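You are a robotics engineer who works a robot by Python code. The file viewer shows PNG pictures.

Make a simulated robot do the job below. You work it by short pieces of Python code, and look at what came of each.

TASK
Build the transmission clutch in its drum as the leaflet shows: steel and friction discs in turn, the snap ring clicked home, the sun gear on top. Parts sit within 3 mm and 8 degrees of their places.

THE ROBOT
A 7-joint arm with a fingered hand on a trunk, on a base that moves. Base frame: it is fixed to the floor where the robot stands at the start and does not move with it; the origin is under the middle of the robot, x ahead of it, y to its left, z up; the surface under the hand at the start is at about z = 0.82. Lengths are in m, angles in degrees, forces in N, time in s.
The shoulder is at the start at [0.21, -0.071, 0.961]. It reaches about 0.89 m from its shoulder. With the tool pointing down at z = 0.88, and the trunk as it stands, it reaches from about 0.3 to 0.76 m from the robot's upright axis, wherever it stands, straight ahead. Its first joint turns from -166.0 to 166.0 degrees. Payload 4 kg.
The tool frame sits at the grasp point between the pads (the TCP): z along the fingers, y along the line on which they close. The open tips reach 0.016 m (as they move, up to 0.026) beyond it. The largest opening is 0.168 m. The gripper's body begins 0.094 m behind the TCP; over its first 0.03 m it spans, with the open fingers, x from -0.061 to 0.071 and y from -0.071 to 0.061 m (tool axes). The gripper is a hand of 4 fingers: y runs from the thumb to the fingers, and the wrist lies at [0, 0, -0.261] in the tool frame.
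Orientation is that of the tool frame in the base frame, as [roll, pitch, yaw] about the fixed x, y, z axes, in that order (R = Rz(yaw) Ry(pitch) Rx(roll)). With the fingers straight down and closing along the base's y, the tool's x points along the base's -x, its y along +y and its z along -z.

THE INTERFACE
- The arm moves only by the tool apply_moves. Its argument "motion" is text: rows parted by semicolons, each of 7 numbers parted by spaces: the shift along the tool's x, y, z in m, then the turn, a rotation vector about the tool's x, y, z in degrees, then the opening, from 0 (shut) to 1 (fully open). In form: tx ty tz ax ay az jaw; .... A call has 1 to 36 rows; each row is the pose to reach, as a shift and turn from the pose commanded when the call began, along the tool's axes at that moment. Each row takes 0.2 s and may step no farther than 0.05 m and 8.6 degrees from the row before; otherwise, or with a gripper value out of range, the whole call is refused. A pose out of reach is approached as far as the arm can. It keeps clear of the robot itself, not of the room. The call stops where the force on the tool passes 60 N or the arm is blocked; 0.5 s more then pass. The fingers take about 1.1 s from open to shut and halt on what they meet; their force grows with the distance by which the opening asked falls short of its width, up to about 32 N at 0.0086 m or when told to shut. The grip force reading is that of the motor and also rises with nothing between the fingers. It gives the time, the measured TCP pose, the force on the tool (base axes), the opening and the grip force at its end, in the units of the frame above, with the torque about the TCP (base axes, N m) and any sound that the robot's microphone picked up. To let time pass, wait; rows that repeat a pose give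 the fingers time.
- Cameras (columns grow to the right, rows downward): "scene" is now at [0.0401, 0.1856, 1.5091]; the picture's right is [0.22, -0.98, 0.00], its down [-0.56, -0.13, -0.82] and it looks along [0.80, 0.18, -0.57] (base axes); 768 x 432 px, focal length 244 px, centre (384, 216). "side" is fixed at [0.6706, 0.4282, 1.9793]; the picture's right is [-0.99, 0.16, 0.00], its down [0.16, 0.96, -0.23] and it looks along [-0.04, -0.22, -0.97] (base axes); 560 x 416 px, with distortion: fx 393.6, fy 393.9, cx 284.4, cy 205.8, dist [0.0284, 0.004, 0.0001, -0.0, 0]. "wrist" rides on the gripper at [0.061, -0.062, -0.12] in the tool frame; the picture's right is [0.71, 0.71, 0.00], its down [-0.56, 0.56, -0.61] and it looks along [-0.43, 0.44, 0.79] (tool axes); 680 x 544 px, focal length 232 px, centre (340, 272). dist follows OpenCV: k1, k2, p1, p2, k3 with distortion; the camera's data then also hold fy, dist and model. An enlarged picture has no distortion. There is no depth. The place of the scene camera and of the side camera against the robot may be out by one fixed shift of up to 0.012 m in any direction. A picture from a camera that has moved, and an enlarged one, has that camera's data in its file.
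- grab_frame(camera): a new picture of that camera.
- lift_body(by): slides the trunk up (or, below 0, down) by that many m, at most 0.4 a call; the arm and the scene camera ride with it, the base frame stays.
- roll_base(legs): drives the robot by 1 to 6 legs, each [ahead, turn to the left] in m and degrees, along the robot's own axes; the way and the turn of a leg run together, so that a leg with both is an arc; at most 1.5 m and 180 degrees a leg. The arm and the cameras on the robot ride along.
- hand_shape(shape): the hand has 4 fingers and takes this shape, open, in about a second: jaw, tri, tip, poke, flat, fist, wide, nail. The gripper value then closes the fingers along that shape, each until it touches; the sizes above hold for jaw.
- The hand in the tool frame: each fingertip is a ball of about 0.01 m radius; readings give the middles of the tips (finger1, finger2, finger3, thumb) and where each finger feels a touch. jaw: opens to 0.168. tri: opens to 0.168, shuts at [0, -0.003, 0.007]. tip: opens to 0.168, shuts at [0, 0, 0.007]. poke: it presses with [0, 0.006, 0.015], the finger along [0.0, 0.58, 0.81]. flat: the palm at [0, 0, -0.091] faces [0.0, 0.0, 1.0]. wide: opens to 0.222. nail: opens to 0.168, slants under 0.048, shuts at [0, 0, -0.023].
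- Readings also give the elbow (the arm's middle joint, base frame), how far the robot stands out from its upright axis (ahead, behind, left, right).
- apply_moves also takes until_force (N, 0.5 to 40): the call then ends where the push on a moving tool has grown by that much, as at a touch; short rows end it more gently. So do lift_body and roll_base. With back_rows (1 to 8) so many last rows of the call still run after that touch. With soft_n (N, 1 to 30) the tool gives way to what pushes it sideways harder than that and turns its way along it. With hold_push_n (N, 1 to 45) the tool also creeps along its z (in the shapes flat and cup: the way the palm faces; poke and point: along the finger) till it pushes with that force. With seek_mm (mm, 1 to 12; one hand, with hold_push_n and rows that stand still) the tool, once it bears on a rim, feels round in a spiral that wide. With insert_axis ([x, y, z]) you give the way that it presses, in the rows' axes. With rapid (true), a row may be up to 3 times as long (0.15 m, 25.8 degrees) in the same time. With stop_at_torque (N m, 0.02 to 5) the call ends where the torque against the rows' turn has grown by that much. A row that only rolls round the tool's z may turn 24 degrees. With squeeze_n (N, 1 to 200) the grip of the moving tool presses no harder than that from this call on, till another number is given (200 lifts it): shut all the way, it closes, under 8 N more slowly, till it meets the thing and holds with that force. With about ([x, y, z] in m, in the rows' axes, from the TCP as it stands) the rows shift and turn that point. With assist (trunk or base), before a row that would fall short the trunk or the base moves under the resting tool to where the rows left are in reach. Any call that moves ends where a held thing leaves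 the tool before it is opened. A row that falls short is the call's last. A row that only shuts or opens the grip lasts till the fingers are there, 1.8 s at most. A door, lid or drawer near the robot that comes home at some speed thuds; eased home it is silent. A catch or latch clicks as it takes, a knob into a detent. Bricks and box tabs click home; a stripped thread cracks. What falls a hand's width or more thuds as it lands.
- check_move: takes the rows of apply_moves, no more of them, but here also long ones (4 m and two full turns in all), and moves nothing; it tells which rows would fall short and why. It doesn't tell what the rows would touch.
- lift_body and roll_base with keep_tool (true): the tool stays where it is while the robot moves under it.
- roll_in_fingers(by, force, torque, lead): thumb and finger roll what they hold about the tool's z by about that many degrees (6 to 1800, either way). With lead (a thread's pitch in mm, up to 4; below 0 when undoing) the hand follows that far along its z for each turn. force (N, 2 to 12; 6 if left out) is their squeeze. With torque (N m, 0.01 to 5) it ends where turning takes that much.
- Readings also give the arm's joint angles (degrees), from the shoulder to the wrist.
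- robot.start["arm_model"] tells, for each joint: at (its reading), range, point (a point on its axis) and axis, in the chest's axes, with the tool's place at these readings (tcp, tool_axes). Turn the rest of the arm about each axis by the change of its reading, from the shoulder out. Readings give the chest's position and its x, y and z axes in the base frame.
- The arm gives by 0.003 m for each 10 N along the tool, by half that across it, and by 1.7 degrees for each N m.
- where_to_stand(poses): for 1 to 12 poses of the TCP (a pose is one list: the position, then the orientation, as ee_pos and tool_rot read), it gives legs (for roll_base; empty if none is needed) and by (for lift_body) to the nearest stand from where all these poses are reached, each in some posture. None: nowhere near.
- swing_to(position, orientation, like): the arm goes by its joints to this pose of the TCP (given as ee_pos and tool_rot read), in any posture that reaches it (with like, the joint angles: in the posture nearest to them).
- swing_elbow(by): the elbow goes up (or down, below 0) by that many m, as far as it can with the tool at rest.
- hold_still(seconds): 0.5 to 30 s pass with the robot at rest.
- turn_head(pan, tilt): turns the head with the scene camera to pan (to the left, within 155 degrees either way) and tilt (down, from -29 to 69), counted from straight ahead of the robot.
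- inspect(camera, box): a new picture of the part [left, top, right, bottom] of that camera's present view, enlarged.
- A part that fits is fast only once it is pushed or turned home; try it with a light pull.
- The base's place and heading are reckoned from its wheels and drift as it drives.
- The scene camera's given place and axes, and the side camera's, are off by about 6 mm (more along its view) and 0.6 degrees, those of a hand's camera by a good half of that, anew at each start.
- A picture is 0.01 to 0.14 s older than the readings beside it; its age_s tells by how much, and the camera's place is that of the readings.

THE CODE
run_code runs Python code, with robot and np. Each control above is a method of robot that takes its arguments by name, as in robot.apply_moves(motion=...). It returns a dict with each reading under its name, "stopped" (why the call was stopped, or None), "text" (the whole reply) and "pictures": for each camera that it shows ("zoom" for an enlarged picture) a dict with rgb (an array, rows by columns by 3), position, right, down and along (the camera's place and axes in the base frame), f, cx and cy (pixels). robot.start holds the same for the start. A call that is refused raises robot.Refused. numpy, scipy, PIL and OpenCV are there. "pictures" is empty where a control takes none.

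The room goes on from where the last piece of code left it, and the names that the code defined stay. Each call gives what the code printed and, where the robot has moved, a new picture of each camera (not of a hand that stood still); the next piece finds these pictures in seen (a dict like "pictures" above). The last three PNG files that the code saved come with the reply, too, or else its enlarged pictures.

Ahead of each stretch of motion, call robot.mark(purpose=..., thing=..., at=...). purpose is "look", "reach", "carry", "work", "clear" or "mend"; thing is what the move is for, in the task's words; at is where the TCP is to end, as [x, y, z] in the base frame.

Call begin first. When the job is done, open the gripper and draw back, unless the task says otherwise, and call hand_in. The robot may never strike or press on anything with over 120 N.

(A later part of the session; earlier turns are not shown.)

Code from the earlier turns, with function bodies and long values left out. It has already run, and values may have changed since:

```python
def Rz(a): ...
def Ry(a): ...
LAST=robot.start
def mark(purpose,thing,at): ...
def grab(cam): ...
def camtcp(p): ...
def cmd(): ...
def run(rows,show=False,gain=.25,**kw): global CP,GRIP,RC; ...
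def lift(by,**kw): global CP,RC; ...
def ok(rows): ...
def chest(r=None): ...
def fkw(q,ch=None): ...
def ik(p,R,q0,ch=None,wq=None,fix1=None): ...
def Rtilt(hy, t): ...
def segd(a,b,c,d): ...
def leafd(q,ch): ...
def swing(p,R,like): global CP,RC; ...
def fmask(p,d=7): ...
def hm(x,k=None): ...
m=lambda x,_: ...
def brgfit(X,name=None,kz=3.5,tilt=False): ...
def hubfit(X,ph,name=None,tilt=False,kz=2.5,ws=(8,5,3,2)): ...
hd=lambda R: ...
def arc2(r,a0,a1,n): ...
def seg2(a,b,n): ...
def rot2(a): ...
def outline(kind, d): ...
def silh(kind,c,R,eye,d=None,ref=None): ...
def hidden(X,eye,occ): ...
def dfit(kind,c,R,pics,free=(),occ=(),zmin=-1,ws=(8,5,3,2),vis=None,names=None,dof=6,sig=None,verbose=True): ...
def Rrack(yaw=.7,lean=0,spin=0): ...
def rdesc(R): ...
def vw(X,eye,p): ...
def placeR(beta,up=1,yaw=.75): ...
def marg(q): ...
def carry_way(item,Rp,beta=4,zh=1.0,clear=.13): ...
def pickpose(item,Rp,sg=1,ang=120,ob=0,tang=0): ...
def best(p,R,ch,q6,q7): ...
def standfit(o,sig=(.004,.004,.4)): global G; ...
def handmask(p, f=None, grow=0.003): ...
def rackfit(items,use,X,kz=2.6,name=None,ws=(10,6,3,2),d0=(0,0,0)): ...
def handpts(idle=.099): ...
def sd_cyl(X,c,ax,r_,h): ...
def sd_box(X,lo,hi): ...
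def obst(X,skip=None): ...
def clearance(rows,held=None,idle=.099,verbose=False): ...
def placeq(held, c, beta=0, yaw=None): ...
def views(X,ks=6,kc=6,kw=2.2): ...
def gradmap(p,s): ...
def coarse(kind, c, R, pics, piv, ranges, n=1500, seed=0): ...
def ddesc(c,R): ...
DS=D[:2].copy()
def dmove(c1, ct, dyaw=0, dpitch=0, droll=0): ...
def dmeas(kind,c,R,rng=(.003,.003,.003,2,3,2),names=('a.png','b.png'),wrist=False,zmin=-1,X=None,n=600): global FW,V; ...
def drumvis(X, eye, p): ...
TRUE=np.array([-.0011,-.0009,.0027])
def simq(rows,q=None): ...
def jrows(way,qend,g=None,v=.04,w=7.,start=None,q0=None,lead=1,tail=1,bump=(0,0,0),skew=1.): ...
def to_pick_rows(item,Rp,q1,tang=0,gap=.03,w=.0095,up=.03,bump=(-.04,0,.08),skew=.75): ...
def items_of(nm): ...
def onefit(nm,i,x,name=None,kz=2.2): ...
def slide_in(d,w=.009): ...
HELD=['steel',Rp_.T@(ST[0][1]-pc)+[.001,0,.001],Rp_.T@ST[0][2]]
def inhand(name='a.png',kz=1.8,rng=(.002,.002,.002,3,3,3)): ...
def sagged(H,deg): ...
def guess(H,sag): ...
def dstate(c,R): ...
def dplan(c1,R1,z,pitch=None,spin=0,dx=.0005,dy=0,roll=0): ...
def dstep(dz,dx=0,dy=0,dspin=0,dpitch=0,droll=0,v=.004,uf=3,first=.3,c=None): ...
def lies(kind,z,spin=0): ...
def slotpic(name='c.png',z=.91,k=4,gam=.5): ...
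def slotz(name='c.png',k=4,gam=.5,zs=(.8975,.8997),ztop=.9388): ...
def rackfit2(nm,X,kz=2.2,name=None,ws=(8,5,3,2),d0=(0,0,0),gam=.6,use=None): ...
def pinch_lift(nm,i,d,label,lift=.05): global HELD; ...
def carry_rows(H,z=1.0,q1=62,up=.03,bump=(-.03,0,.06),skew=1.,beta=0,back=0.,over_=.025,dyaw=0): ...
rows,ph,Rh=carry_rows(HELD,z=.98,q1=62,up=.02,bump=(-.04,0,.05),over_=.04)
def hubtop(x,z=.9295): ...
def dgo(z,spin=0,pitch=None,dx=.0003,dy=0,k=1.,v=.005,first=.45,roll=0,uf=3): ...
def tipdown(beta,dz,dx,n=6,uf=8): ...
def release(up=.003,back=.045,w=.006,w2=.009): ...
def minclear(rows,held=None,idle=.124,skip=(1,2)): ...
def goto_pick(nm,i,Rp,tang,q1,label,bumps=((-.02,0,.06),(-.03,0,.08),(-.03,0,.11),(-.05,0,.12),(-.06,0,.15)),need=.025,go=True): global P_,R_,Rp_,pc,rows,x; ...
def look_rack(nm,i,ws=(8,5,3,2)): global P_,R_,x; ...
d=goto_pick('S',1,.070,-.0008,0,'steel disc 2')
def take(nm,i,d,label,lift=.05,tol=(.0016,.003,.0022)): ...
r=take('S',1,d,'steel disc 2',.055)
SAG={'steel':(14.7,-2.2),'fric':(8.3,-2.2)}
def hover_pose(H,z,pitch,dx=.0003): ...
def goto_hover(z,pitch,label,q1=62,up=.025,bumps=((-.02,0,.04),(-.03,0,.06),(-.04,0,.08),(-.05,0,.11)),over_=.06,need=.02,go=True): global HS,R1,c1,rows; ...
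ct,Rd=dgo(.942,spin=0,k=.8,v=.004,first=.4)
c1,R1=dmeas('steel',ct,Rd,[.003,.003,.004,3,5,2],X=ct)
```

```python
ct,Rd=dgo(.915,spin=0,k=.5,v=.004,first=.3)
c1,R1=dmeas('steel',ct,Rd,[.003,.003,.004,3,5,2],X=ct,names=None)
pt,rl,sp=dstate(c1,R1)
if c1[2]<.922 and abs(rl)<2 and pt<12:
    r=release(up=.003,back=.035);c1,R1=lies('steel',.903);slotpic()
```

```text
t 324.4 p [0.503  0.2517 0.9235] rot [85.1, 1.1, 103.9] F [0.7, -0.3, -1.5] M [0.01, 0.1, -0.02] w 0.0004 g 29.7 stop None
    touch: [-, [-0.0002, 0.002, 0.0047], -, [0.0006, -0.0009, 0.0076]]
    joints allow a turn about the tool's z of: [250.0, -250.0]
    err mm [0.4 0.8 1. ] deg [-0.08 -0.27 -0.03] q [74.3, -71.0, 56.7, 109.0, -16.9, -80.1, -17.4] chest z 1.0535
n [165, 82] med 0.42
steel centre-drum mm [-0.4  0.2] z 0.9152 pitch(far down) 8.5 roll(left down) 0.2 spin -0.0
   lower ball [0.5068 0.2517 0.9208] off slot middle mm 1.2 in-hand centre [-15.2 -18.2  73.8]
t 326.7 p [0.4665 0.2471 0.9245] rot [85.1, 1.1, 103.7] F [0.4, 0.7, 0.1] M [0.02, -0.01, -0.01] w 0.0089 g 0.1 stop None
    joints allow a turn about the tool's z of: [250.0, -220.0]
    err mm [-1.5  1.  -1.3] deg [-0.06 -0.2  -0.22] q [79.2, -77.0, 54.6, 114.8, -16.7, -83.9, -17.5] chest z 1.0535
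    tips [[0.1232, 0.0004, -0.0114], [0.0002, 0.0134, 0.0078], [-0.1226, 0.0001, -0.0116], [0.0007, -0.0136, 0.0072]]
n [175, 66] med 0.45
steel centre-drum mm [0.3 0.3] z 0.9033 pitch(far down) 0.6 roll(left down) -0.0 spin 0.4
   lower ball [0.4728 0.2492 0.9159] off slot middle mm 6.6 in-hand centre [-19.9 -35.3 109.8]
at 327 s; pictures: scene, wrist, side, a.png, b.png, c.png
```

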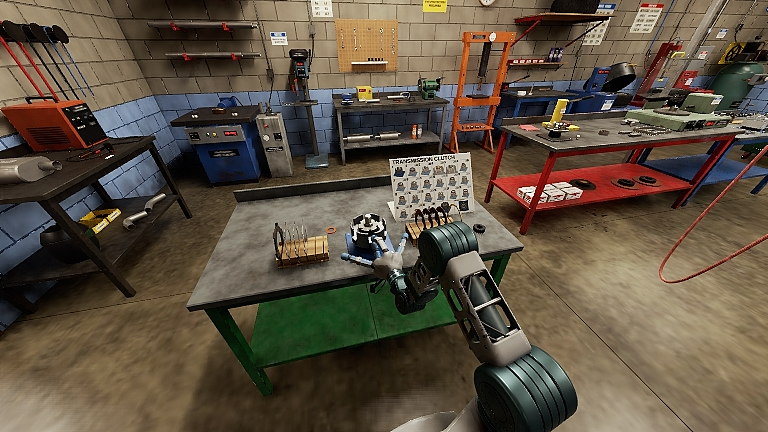

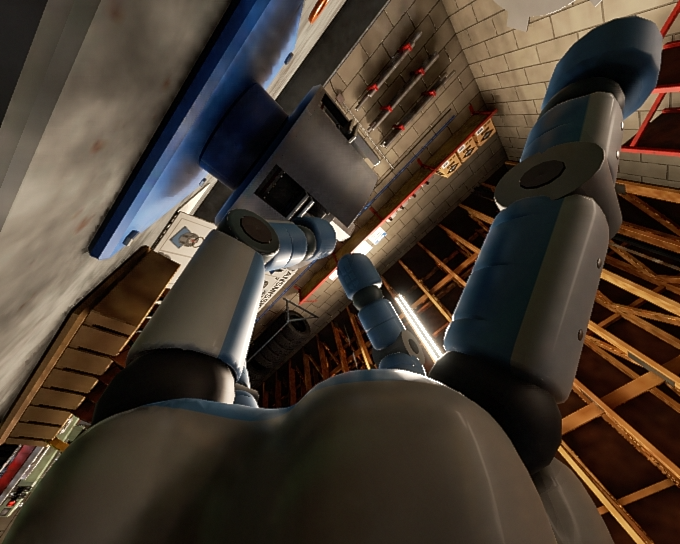

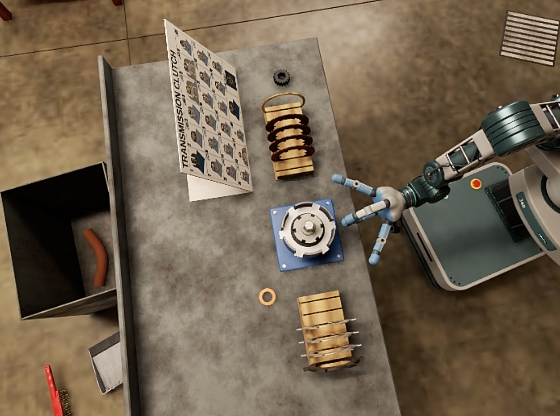

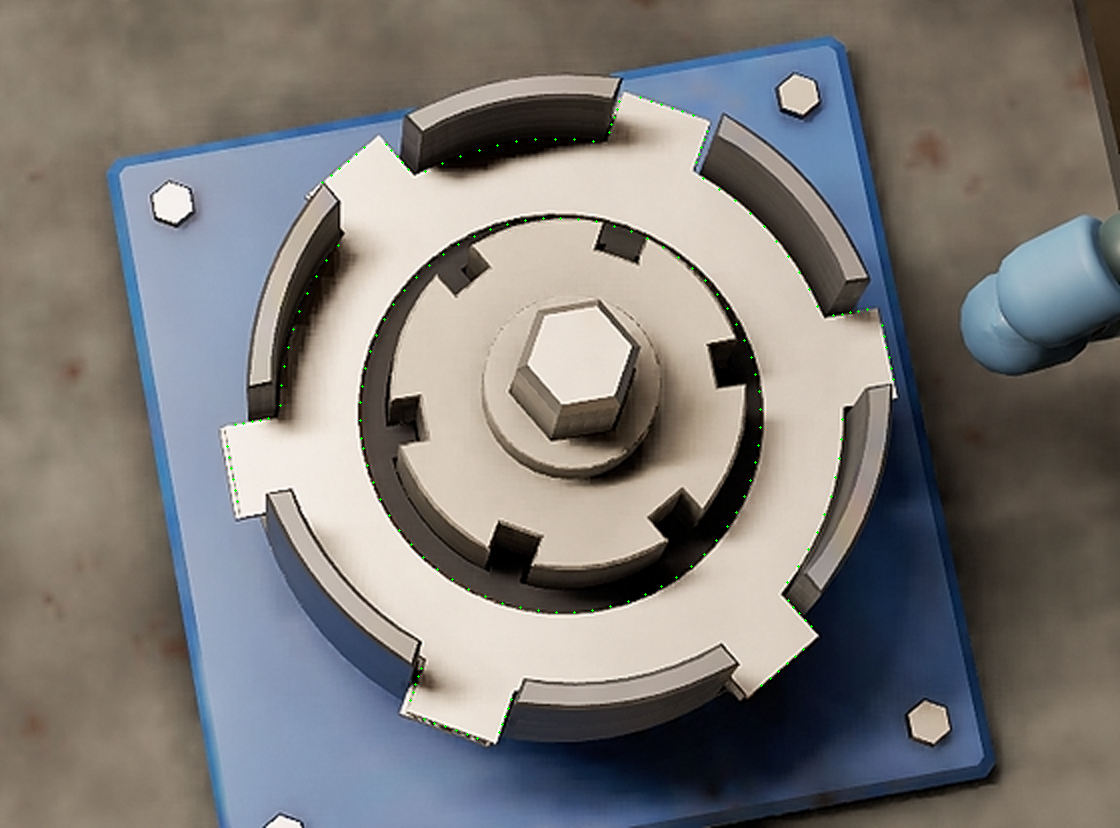

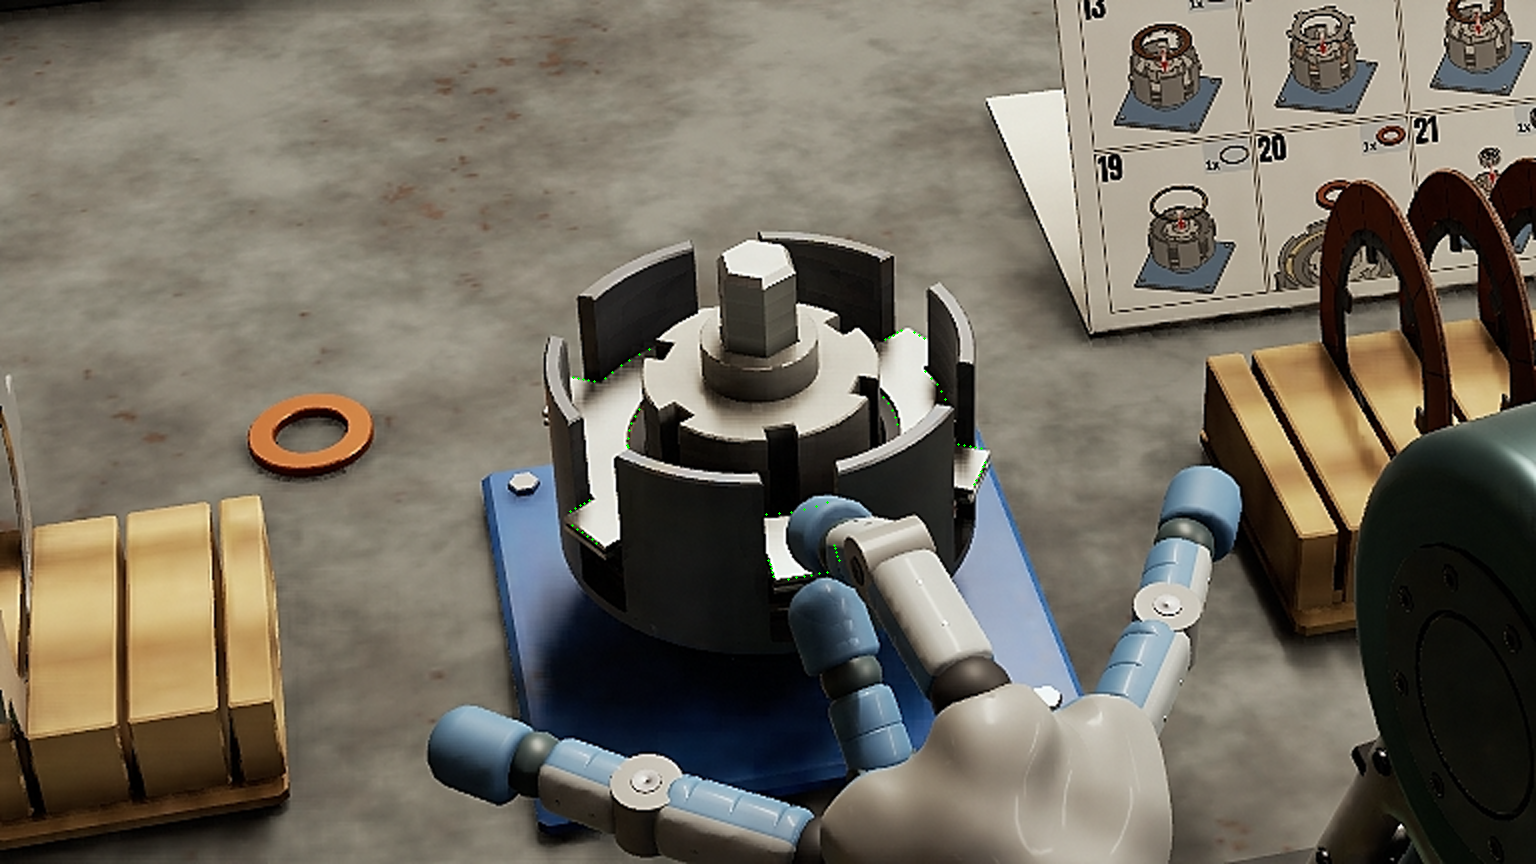

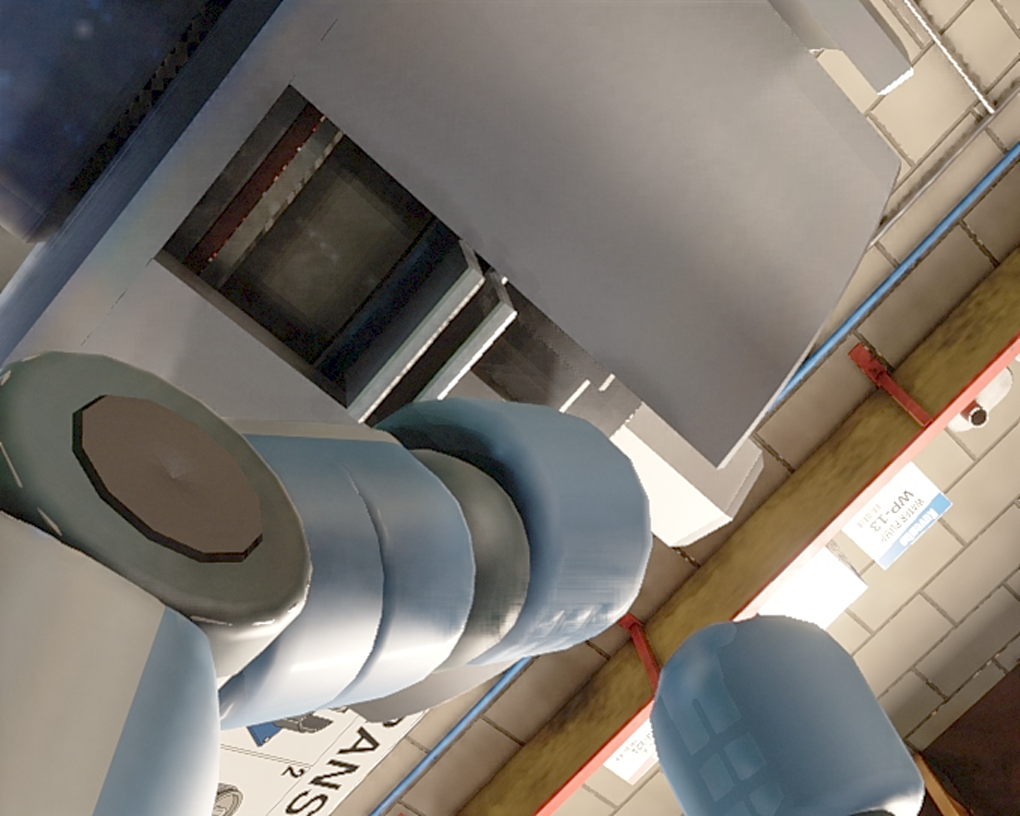

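```python
d=goto_pick('F',1,.059,-.002,48,'friction disc 2')
if d is not None and abs(d[0])<.006 and abs(d[1])<.005 and abs(d[2]-.03)<.006:
    r=take('F',1,d,'friction disc 2',.05)
    if r: goto_hover(.966,8.3,'friction disc 2',go=False,up=.02)
```

```text
bump (-0.03, 0, 0.08) min clearance 0.029 19
sim end [ 55. -22.  28.  88. -14.  25.  80.] err 0.0000 min margin 20 max step 10.0
t 331.0 p [0.5301 0.0242 0.9775] rot [-180.0, -39.9, 1.6] F [0.6, -0.1, -0.2] M [0.01, 0.03, 0.01] w 0.009 g 0.1 stop None
    joints allow a turn about the tool's z of: [90.0, -250.0]
    err mm [-1.5  0.3  0.9] deg [-0.    0.1  -0.11] q [49.0, -13.4, 26.1, 90.3, -15.9, 25.1, 79.0] chest z 1.0535
n [274] med 0.55
rack shift mm [1.8 0.9 2.1] tcp(cam) [0.5304 0.024  0.9786]
target in tool mm [ 0.2 -0.8 32.1]
t 332.8 p [0.5536 0.0233 0.9528] rot [179.9, -39.9, 1.7] F [0.6, 0.3, 0.3] M [-0.04, 0.04, 0.04] w 0.009 g 0.1 stop None
    joints allow a turn about the tool's z of: [90.0, -250.0]
    err mm [ 2.3 -1.7 -0.3] deg [-0.09  0.01 -0.01] q [47.4, -12.6, 32.2, 85.9, -15.3, 23.3, 78.8] chest z 1.0535
    tips [[0.1244, 0.0002, -0.0123], [0.0002, 0.0134, 0.0078], [-0.1239, -0.0003, -0.0126], [0.0007, -0.0136, 0.0072]]
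n [240] med 0.57
rack shift mm [1.4 2.  3.7] tcp(cam) [0.5527 0.0238 0.9535]
target in tool mm [-0.1 -2.4 -2.9]
t 333.3 p [0.5526 0.0262 0.956 ] rot [179.9, -40.0, 1.7] F [0.4, -0.3, -0.4] M [0.03, 0.0, -0.02] w 0.009 g 0.1 stop None
    joints allow a turn about the tool's z of: [90.0, -250.0]
    err mm [2.  0.2 1.7] deg [-0.07 -0.09 -0.01] q [47.3, -12.7, 31.8, 86.4, -15.1, 23.1, 78.9] chest z 1.0535
t 334.7 p [0.5515 0.0252 0.9529] rot [179.9, -39.9, 1.7] F [0.4, -0.1, -0.3] M [-0.01, 0.04, 0.01] w 0.0006 g 30.1 stop None
    mean force: [-0.17, -0.13, 0.16]
    touch: [-, [0.0001, 0.0005, 0.0057], -, [0.0004, -0.0009, 0.0049]]
    joints allow a turn about the tool's z of: [90.0, -250.0]
    err mm [ 0.4 -0.8 -1.8] deg [-0.05  0.03 -0.  ] q [47.3, -12.7, 31.8, 86.4, -15.0, 23.2, 78.8] chest z 1.0535
    tips [[0.1107, 0.0001, -0.0019], [-0.0002, 0.0081, 0.0058], [-0.1105, 0.0004, -0.0019], [-0.0001, -0.0061, 0.0047]]
held centre [-12.2   0.   62.1]
t 336.2 p [0.5519 0.0259 1.0032] rot [-180.0, -39.9, 1.7] F [-0.4, 0.1, -2.0] M [-0.02, 0.05, 0.02] w 0.0006 g 29.9 stop None
    touch: [-, [-0.0003, 0.0007, 0.0052], -, [0.0004, -0.0005, 0.0052]]
    joints allow a turn about the tool's z of: [90.0, -250.0]
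    err mm [ 0.7  0.1 -1.1] deg [0.04 0.02 0.06] q [46.7, -11.5, 28.4, 81.4, -16.6, 31.4, 81.2] chest z 1.0535
    tips [[0.0977, -0.0006, 0.0039], [-0.0002, 0.0081, 0.0058], [-0.1099, -0.0001, -0.0012], [-0.0001, -0.0061, 0.0047]]
bump (-0.02, 0, 0.04) min clearance 0.039 22
sim end [ 62. -55.  41. 120. -17. -70. -16.] err 0.0000 min margin 22 max step 6.0
at 336 s; pictures: scene, wrist, side, a.png
```

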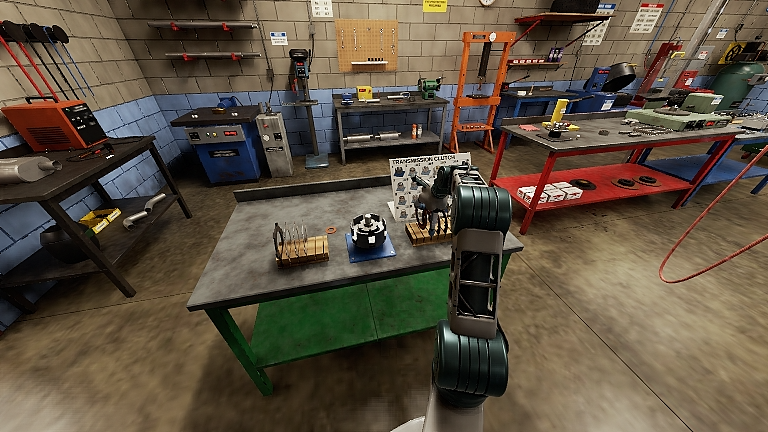

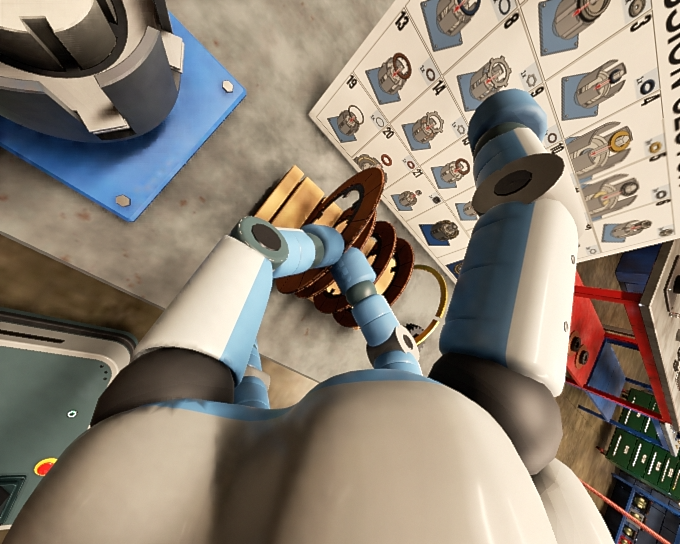

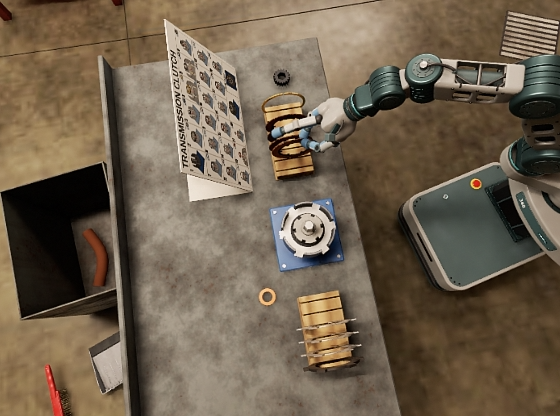

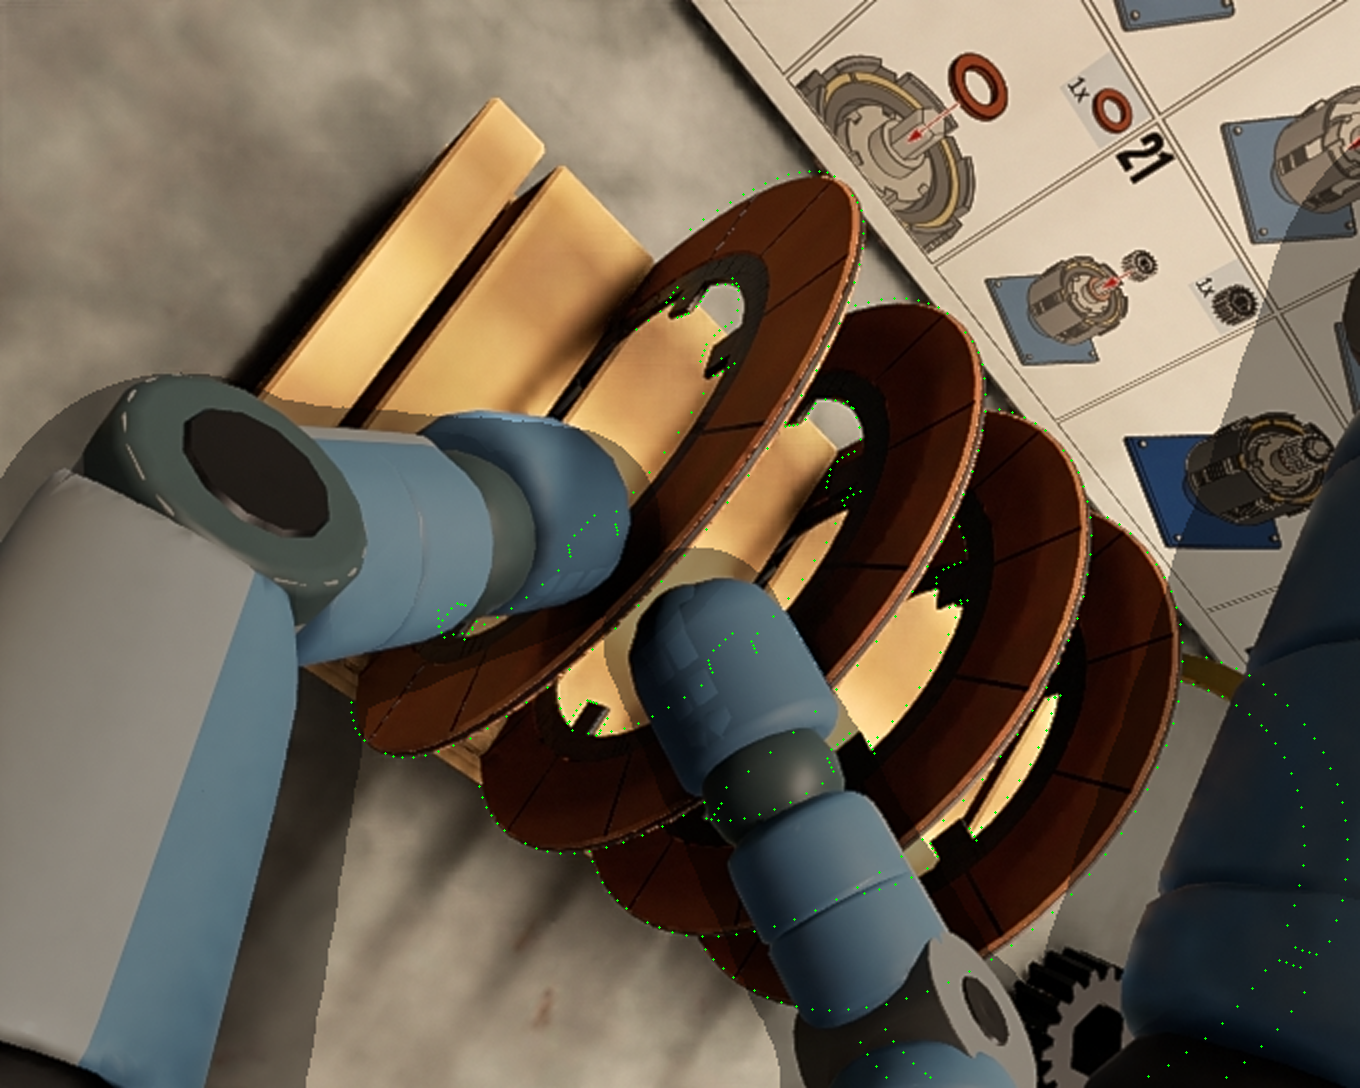

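```python
h=inhand('c.png')
if abs(h[1]-HELD[1]).max()<.005: goto_hover(.966,8.3,'friction disc 2',up=.02);print(LAST['fingertips'])
```

```text
n [104] med 0.56
in hand [-14.9  -2.6  60.6] turn [ 0.4 -0.6  0.8]
bump (-0.02, 0, 0.04) min clearance 0.039 22
sim end [ 62. -55.  41. 120. -17. -70. -16.] err 0.0000 min margin 22 max step 6.0
t 341.0 p [0.5186 0.2534 0.9698] rot [89.9, -0.2, 103.9] F [-0.3, 1.0, -1.5] M [-0.01, 0.05, 0.0] w 0.0005 g 29.6 stop None
    touch: [-, [0.0, 0.0008, 0.0056], -, [0.0003, -0.0008, 0.0056]]
    joints allow a turn about the tool's z of: [250.0, -170.0]
    err mm [ 1.3  0.5 -1.9] deg [ 0.22 -0.05  0.09] q [61.3, -54.8, 41.3, 119.8, -18.3, -70.2, -17.0] chest z 1.0534
n [209, 143] med 0.29
fric centre-drum mm [3.3 1.5] z 0.9634 pitch(far down) 9.0 roll(left down) 0.3 spin 0.1
   lower ball [0.523  0.2533 0.9672] off slot middle mm -1.0 in-hand centre [-13.3 -10.   62.1]
[[0.0974, 0.0003, 0.0053], [-0.0002, 0.0081, 0.0058], [-0.1099, -0.0001, -0.0012], [-0.0001, -0.0061, 0.0047]]
at 341 s; pictures: scene, wrist, side, c.png, a.png, b.png
```

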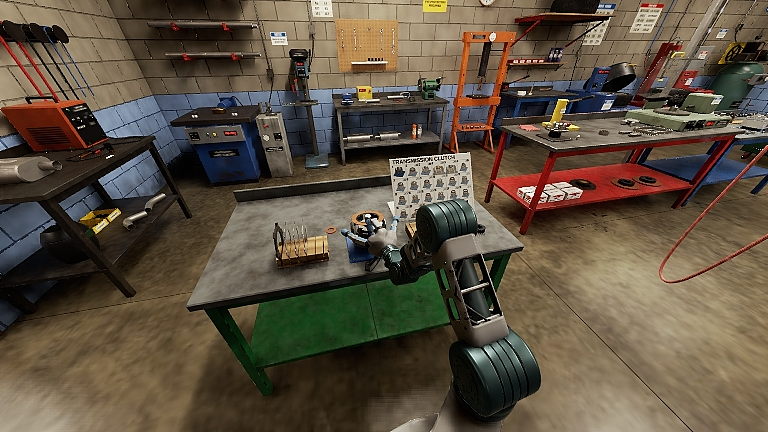

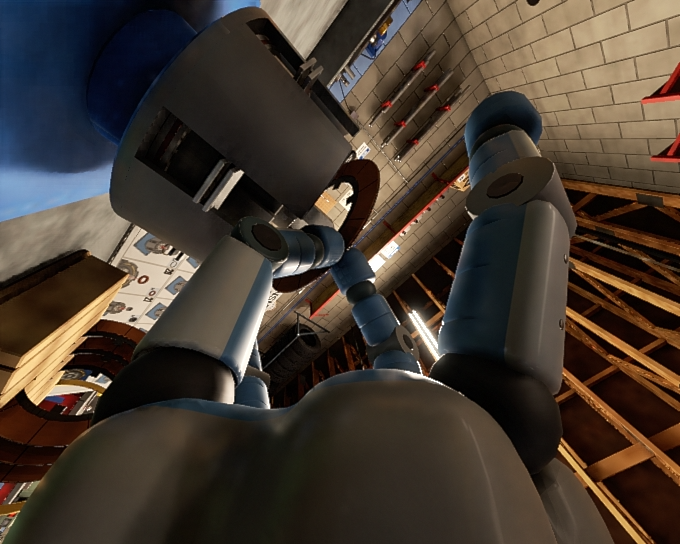

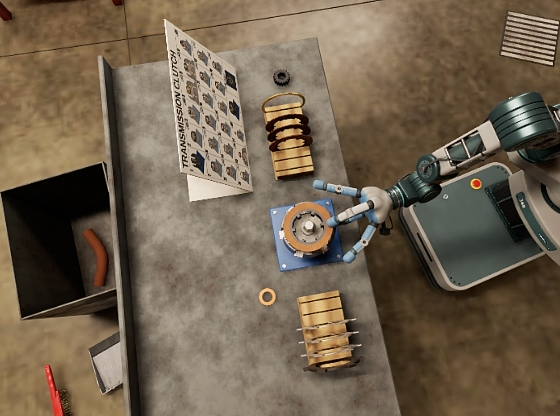

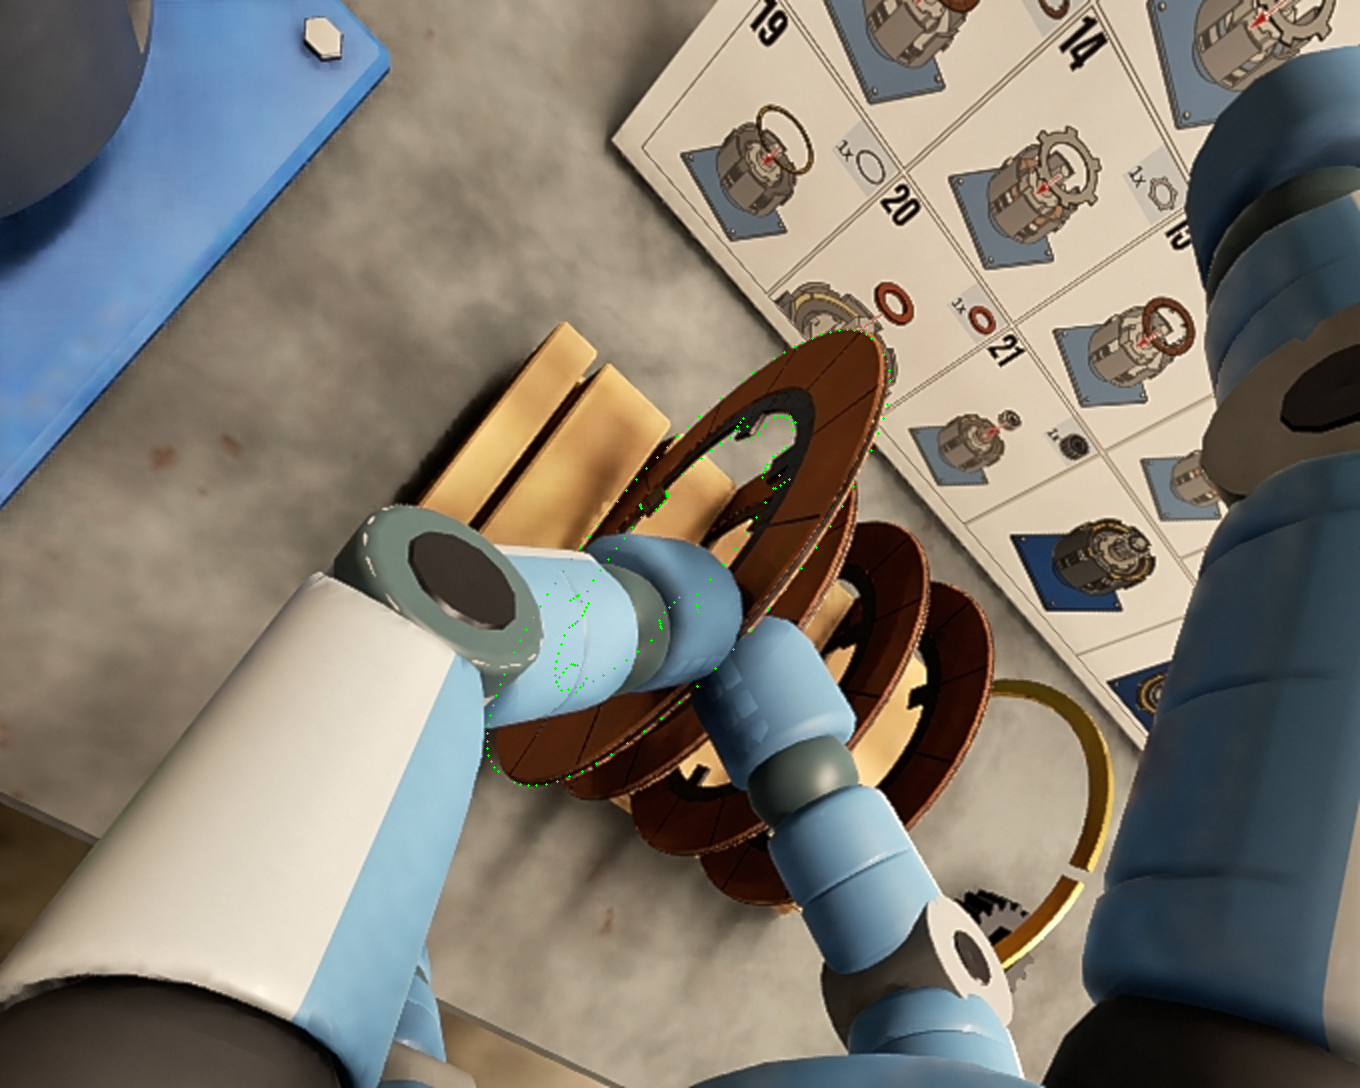

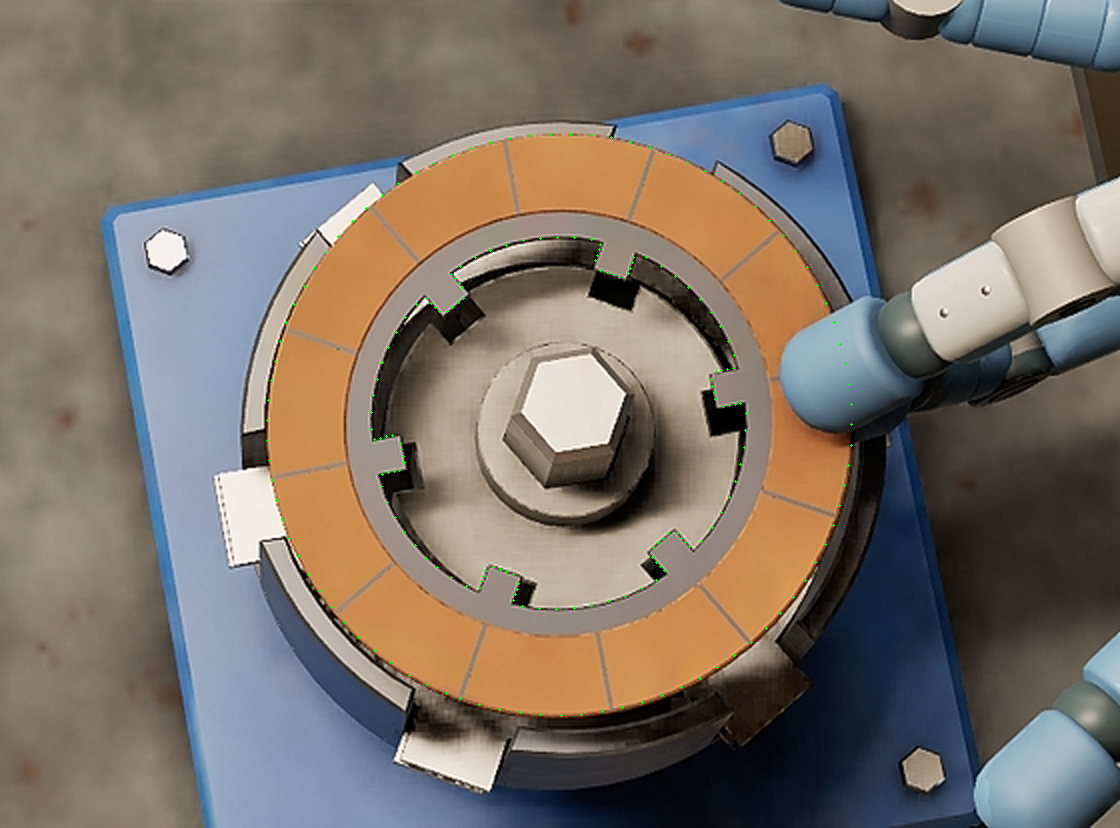

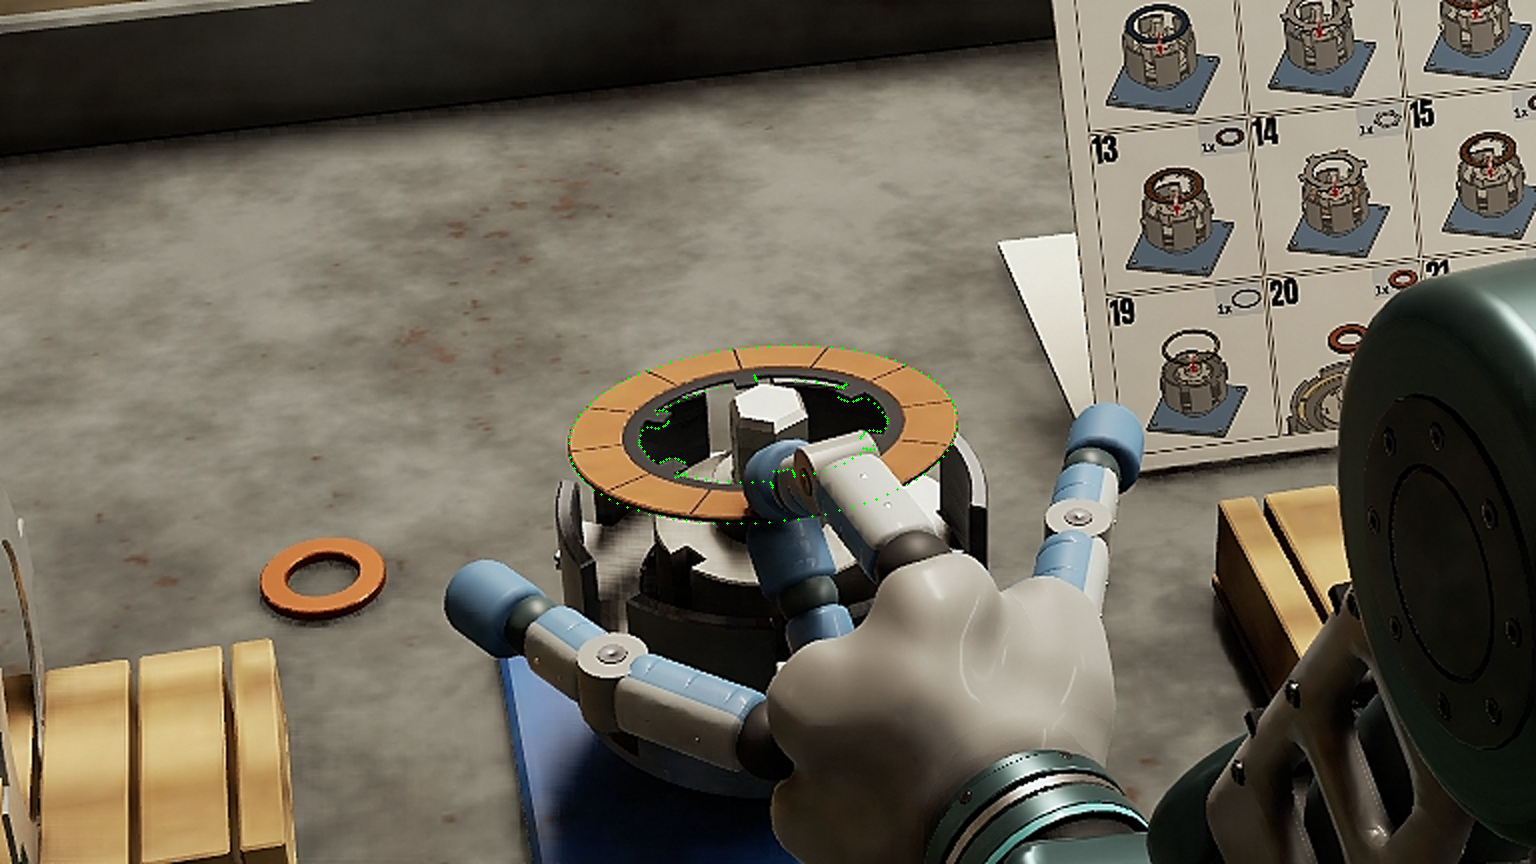

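```python
ct,Rd=dgo(.935,spin=-.2,k=.8,v=.004,first=.4,dx=.0006,uf=2.5)
c1,R1=dmeas('fric',ct,Rd,[.003,.003,.004,3,5,2],X=ct)
```

```text
t 343.1 p [0.5152 0.2522 0.9438] rot [89.9, -0.2, 103.9] F [0.6, 0.0, -0.6] M [0.0, 0.04, 0.01] w 0.0006 g 30.3 stop None
    touch: [-, [0.0005, 0.0011, 0.0049], -, [0.0005, -0.0014, 0.0061]]
    joints allow a turn about the tool's z of: [250.0, -180.0]
    err mm [-0.3  0.1  1. ] deg [ 0.16 -0.04  0.32] q [65.0, -58.9, 47.3, 116.5, -19.8, -73.0, -18.7] chest z 1.0534
n [209, 125] med 0.38
fric centre-drum mm [-0.9 -0.4] z 0.9379 pitch(far down) 9.0 roll(left down) -0.3 spin 0.2
   lower ball [0.5177 0.2518 0.9413] off slot middle mm -1.2 in-hand centre [-14.1  -9.6  63.1]
at 343 s; pictures: scene, wrist, side, a.png, b.png
```

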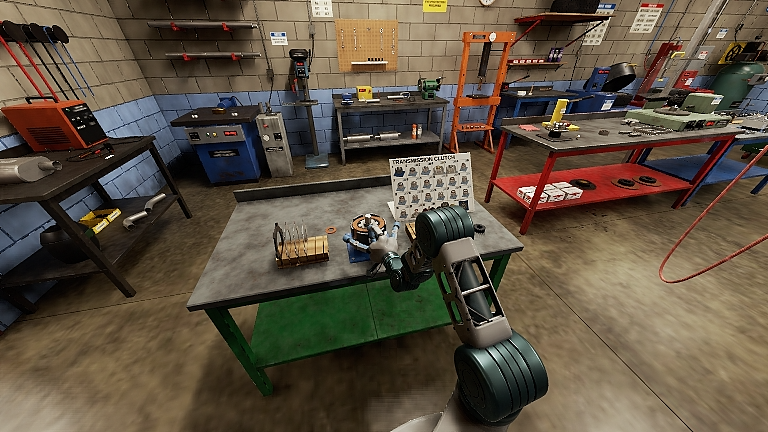

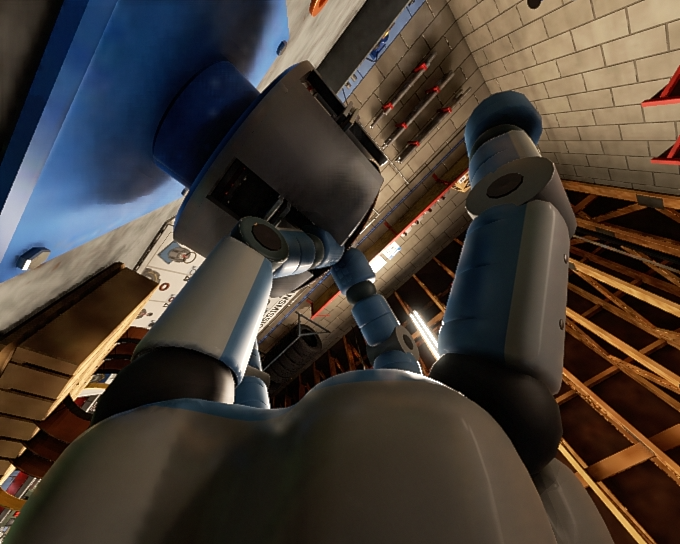

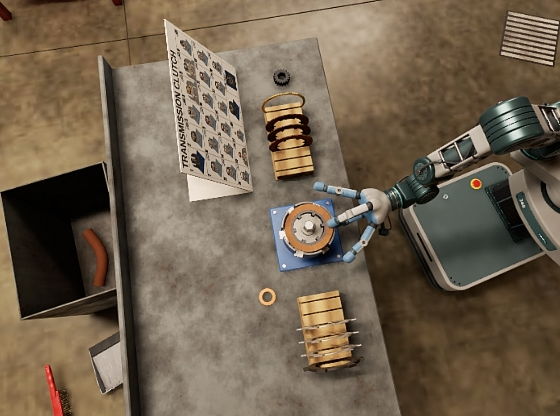

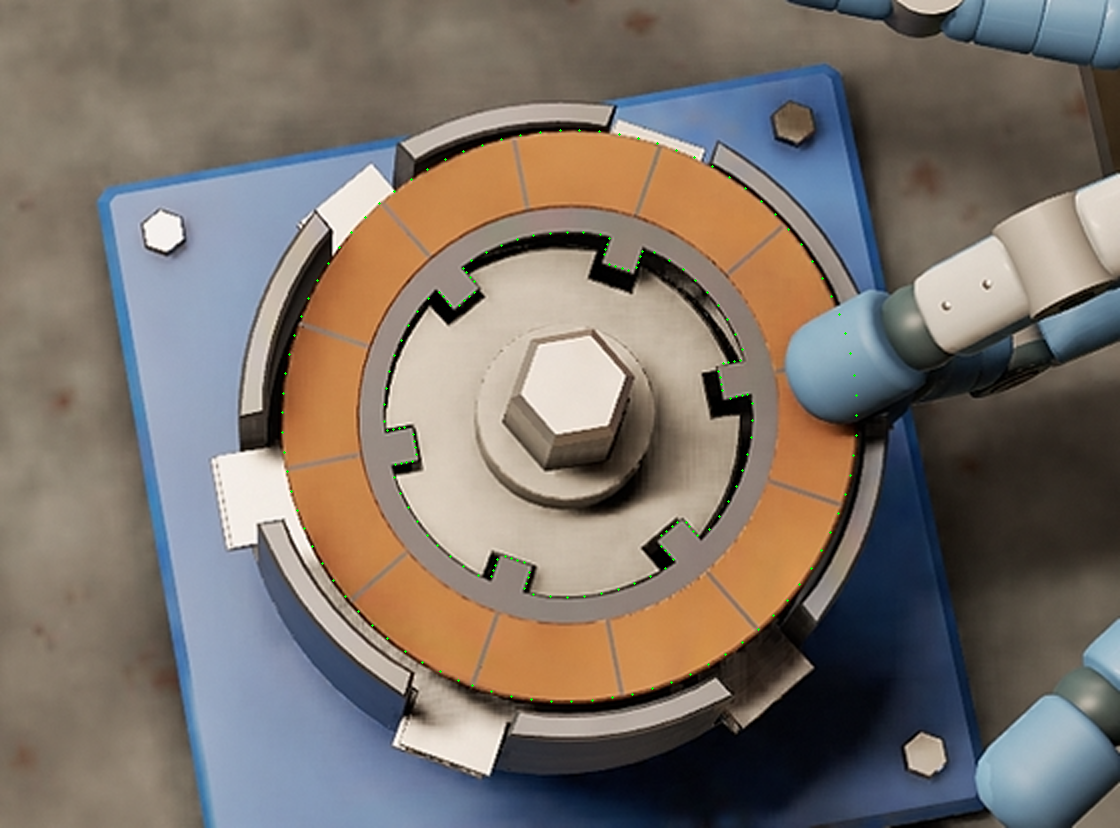

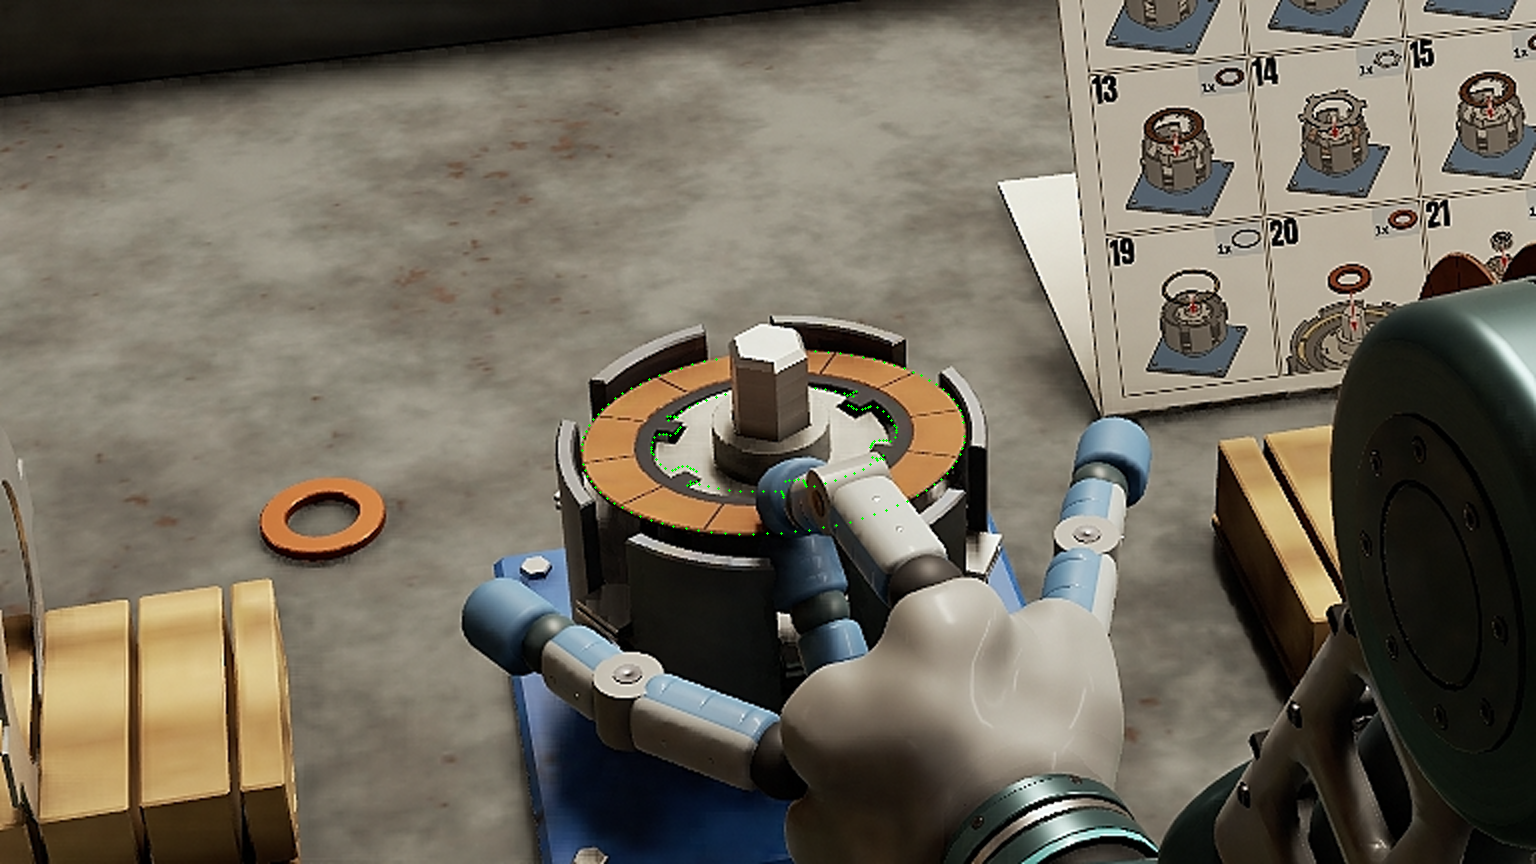

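```python
ct,Rd=dgo(.9325,spin=0,k=.8,v=.002,first=.3,dx=.0008,uf=2.5)
c1,R1=dmeas('fric',ct,Rd,[.002,.002,.003,2,4,2],X=ct,names=None)
pt,rl,sp=dstate(c1,R1)
if c1[2]-.0417*np.sin(np.radians(pt))<.9285:
    r=tipdown(18,-.0125,-(c1[0]-DS[0])-.0006,n=8)
    ct=np.r_[DS,c1[2]-.012];c1,R1=dmeas('fric',ct,R1,[.002,.002,.004,2,4,2],X=ct)
```

```text
t 344.1 p [0.5167 0.2537 0.9378] rot [90.1, -0.3, 103.4] F [-0.6, 0.3, -1.4] M [0.03, 0.12, 0.01] w 0.0005 g 30.2 stop None
    touch: [-, [0.0004, 0.001, 0.0045], -, [0.0004, -0.0013, 0.0055]]
    joints allow a turn about the tool's z of: [250.0, -180.0]
    err mm [0.  1.  0.1] deg [ 0.18  0.19 -0.09] q [63.0, -57.0, 48.0, 116.9, -19.0, -74.1, -18.0] chest z 1.0535
n [185, 92] med 0.25
fric centre-drum mm [ 0.5 -0.5] z 0.9299 pitch(far down) 8.9 roll(left down) -0.0 spin -0.2
   lower ball [0.5211 0.253  0.936 ] off slot middle mm -0.7 in-hand centre [-14.3 -12.1  60.9]
sim end [ 51. -43.  32. 125. -11. -49.  -8.] err 0.0000 min margin 22 max step 4.0
t 346.1 p [0.5157 0.2534 0.9284] rot [107.3, -2.0, 103.0] F [1.9, -1.0, 2.5] M [-0.02, -0.06, -0.01] w 0.0001 g 29.9 stop None
    touch: [-, [0.0007, 0.0018, 0.0058], -, [-0.0003, -0.0023, 0.0053]]
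    joints allow a turn about the tool's z of: [220.0, -170.0]
    err mm [-0.2  0.4  1.5] deg [-0.04 -0.6  -0.13] q [50.5, -42.2, 31.8, 125.9, -11.3, -49.6, -9.0] chest z 1.0534
    tips [[0.0974, 0.0003, 0.0053], [-0.0002, 0.0081, 0.0058], [-0.1099, -0.0001, -0.0012], [0.0006, -0.0083, 0.0048]]
n [115, 49] med 0.29
fric centre-drum mm [0.2 0.3] z 0.9189 pitch(far down) 11.0 roll(left down) 2.1 spin 4.1
   lower ball [0.5171 0.2524 0.9218] off slot middle mm -0.4 in-hand centre [-12.7   7.5  63. ]
at 346 s; pictures: scene, wrist, side, a.png, b.png
```

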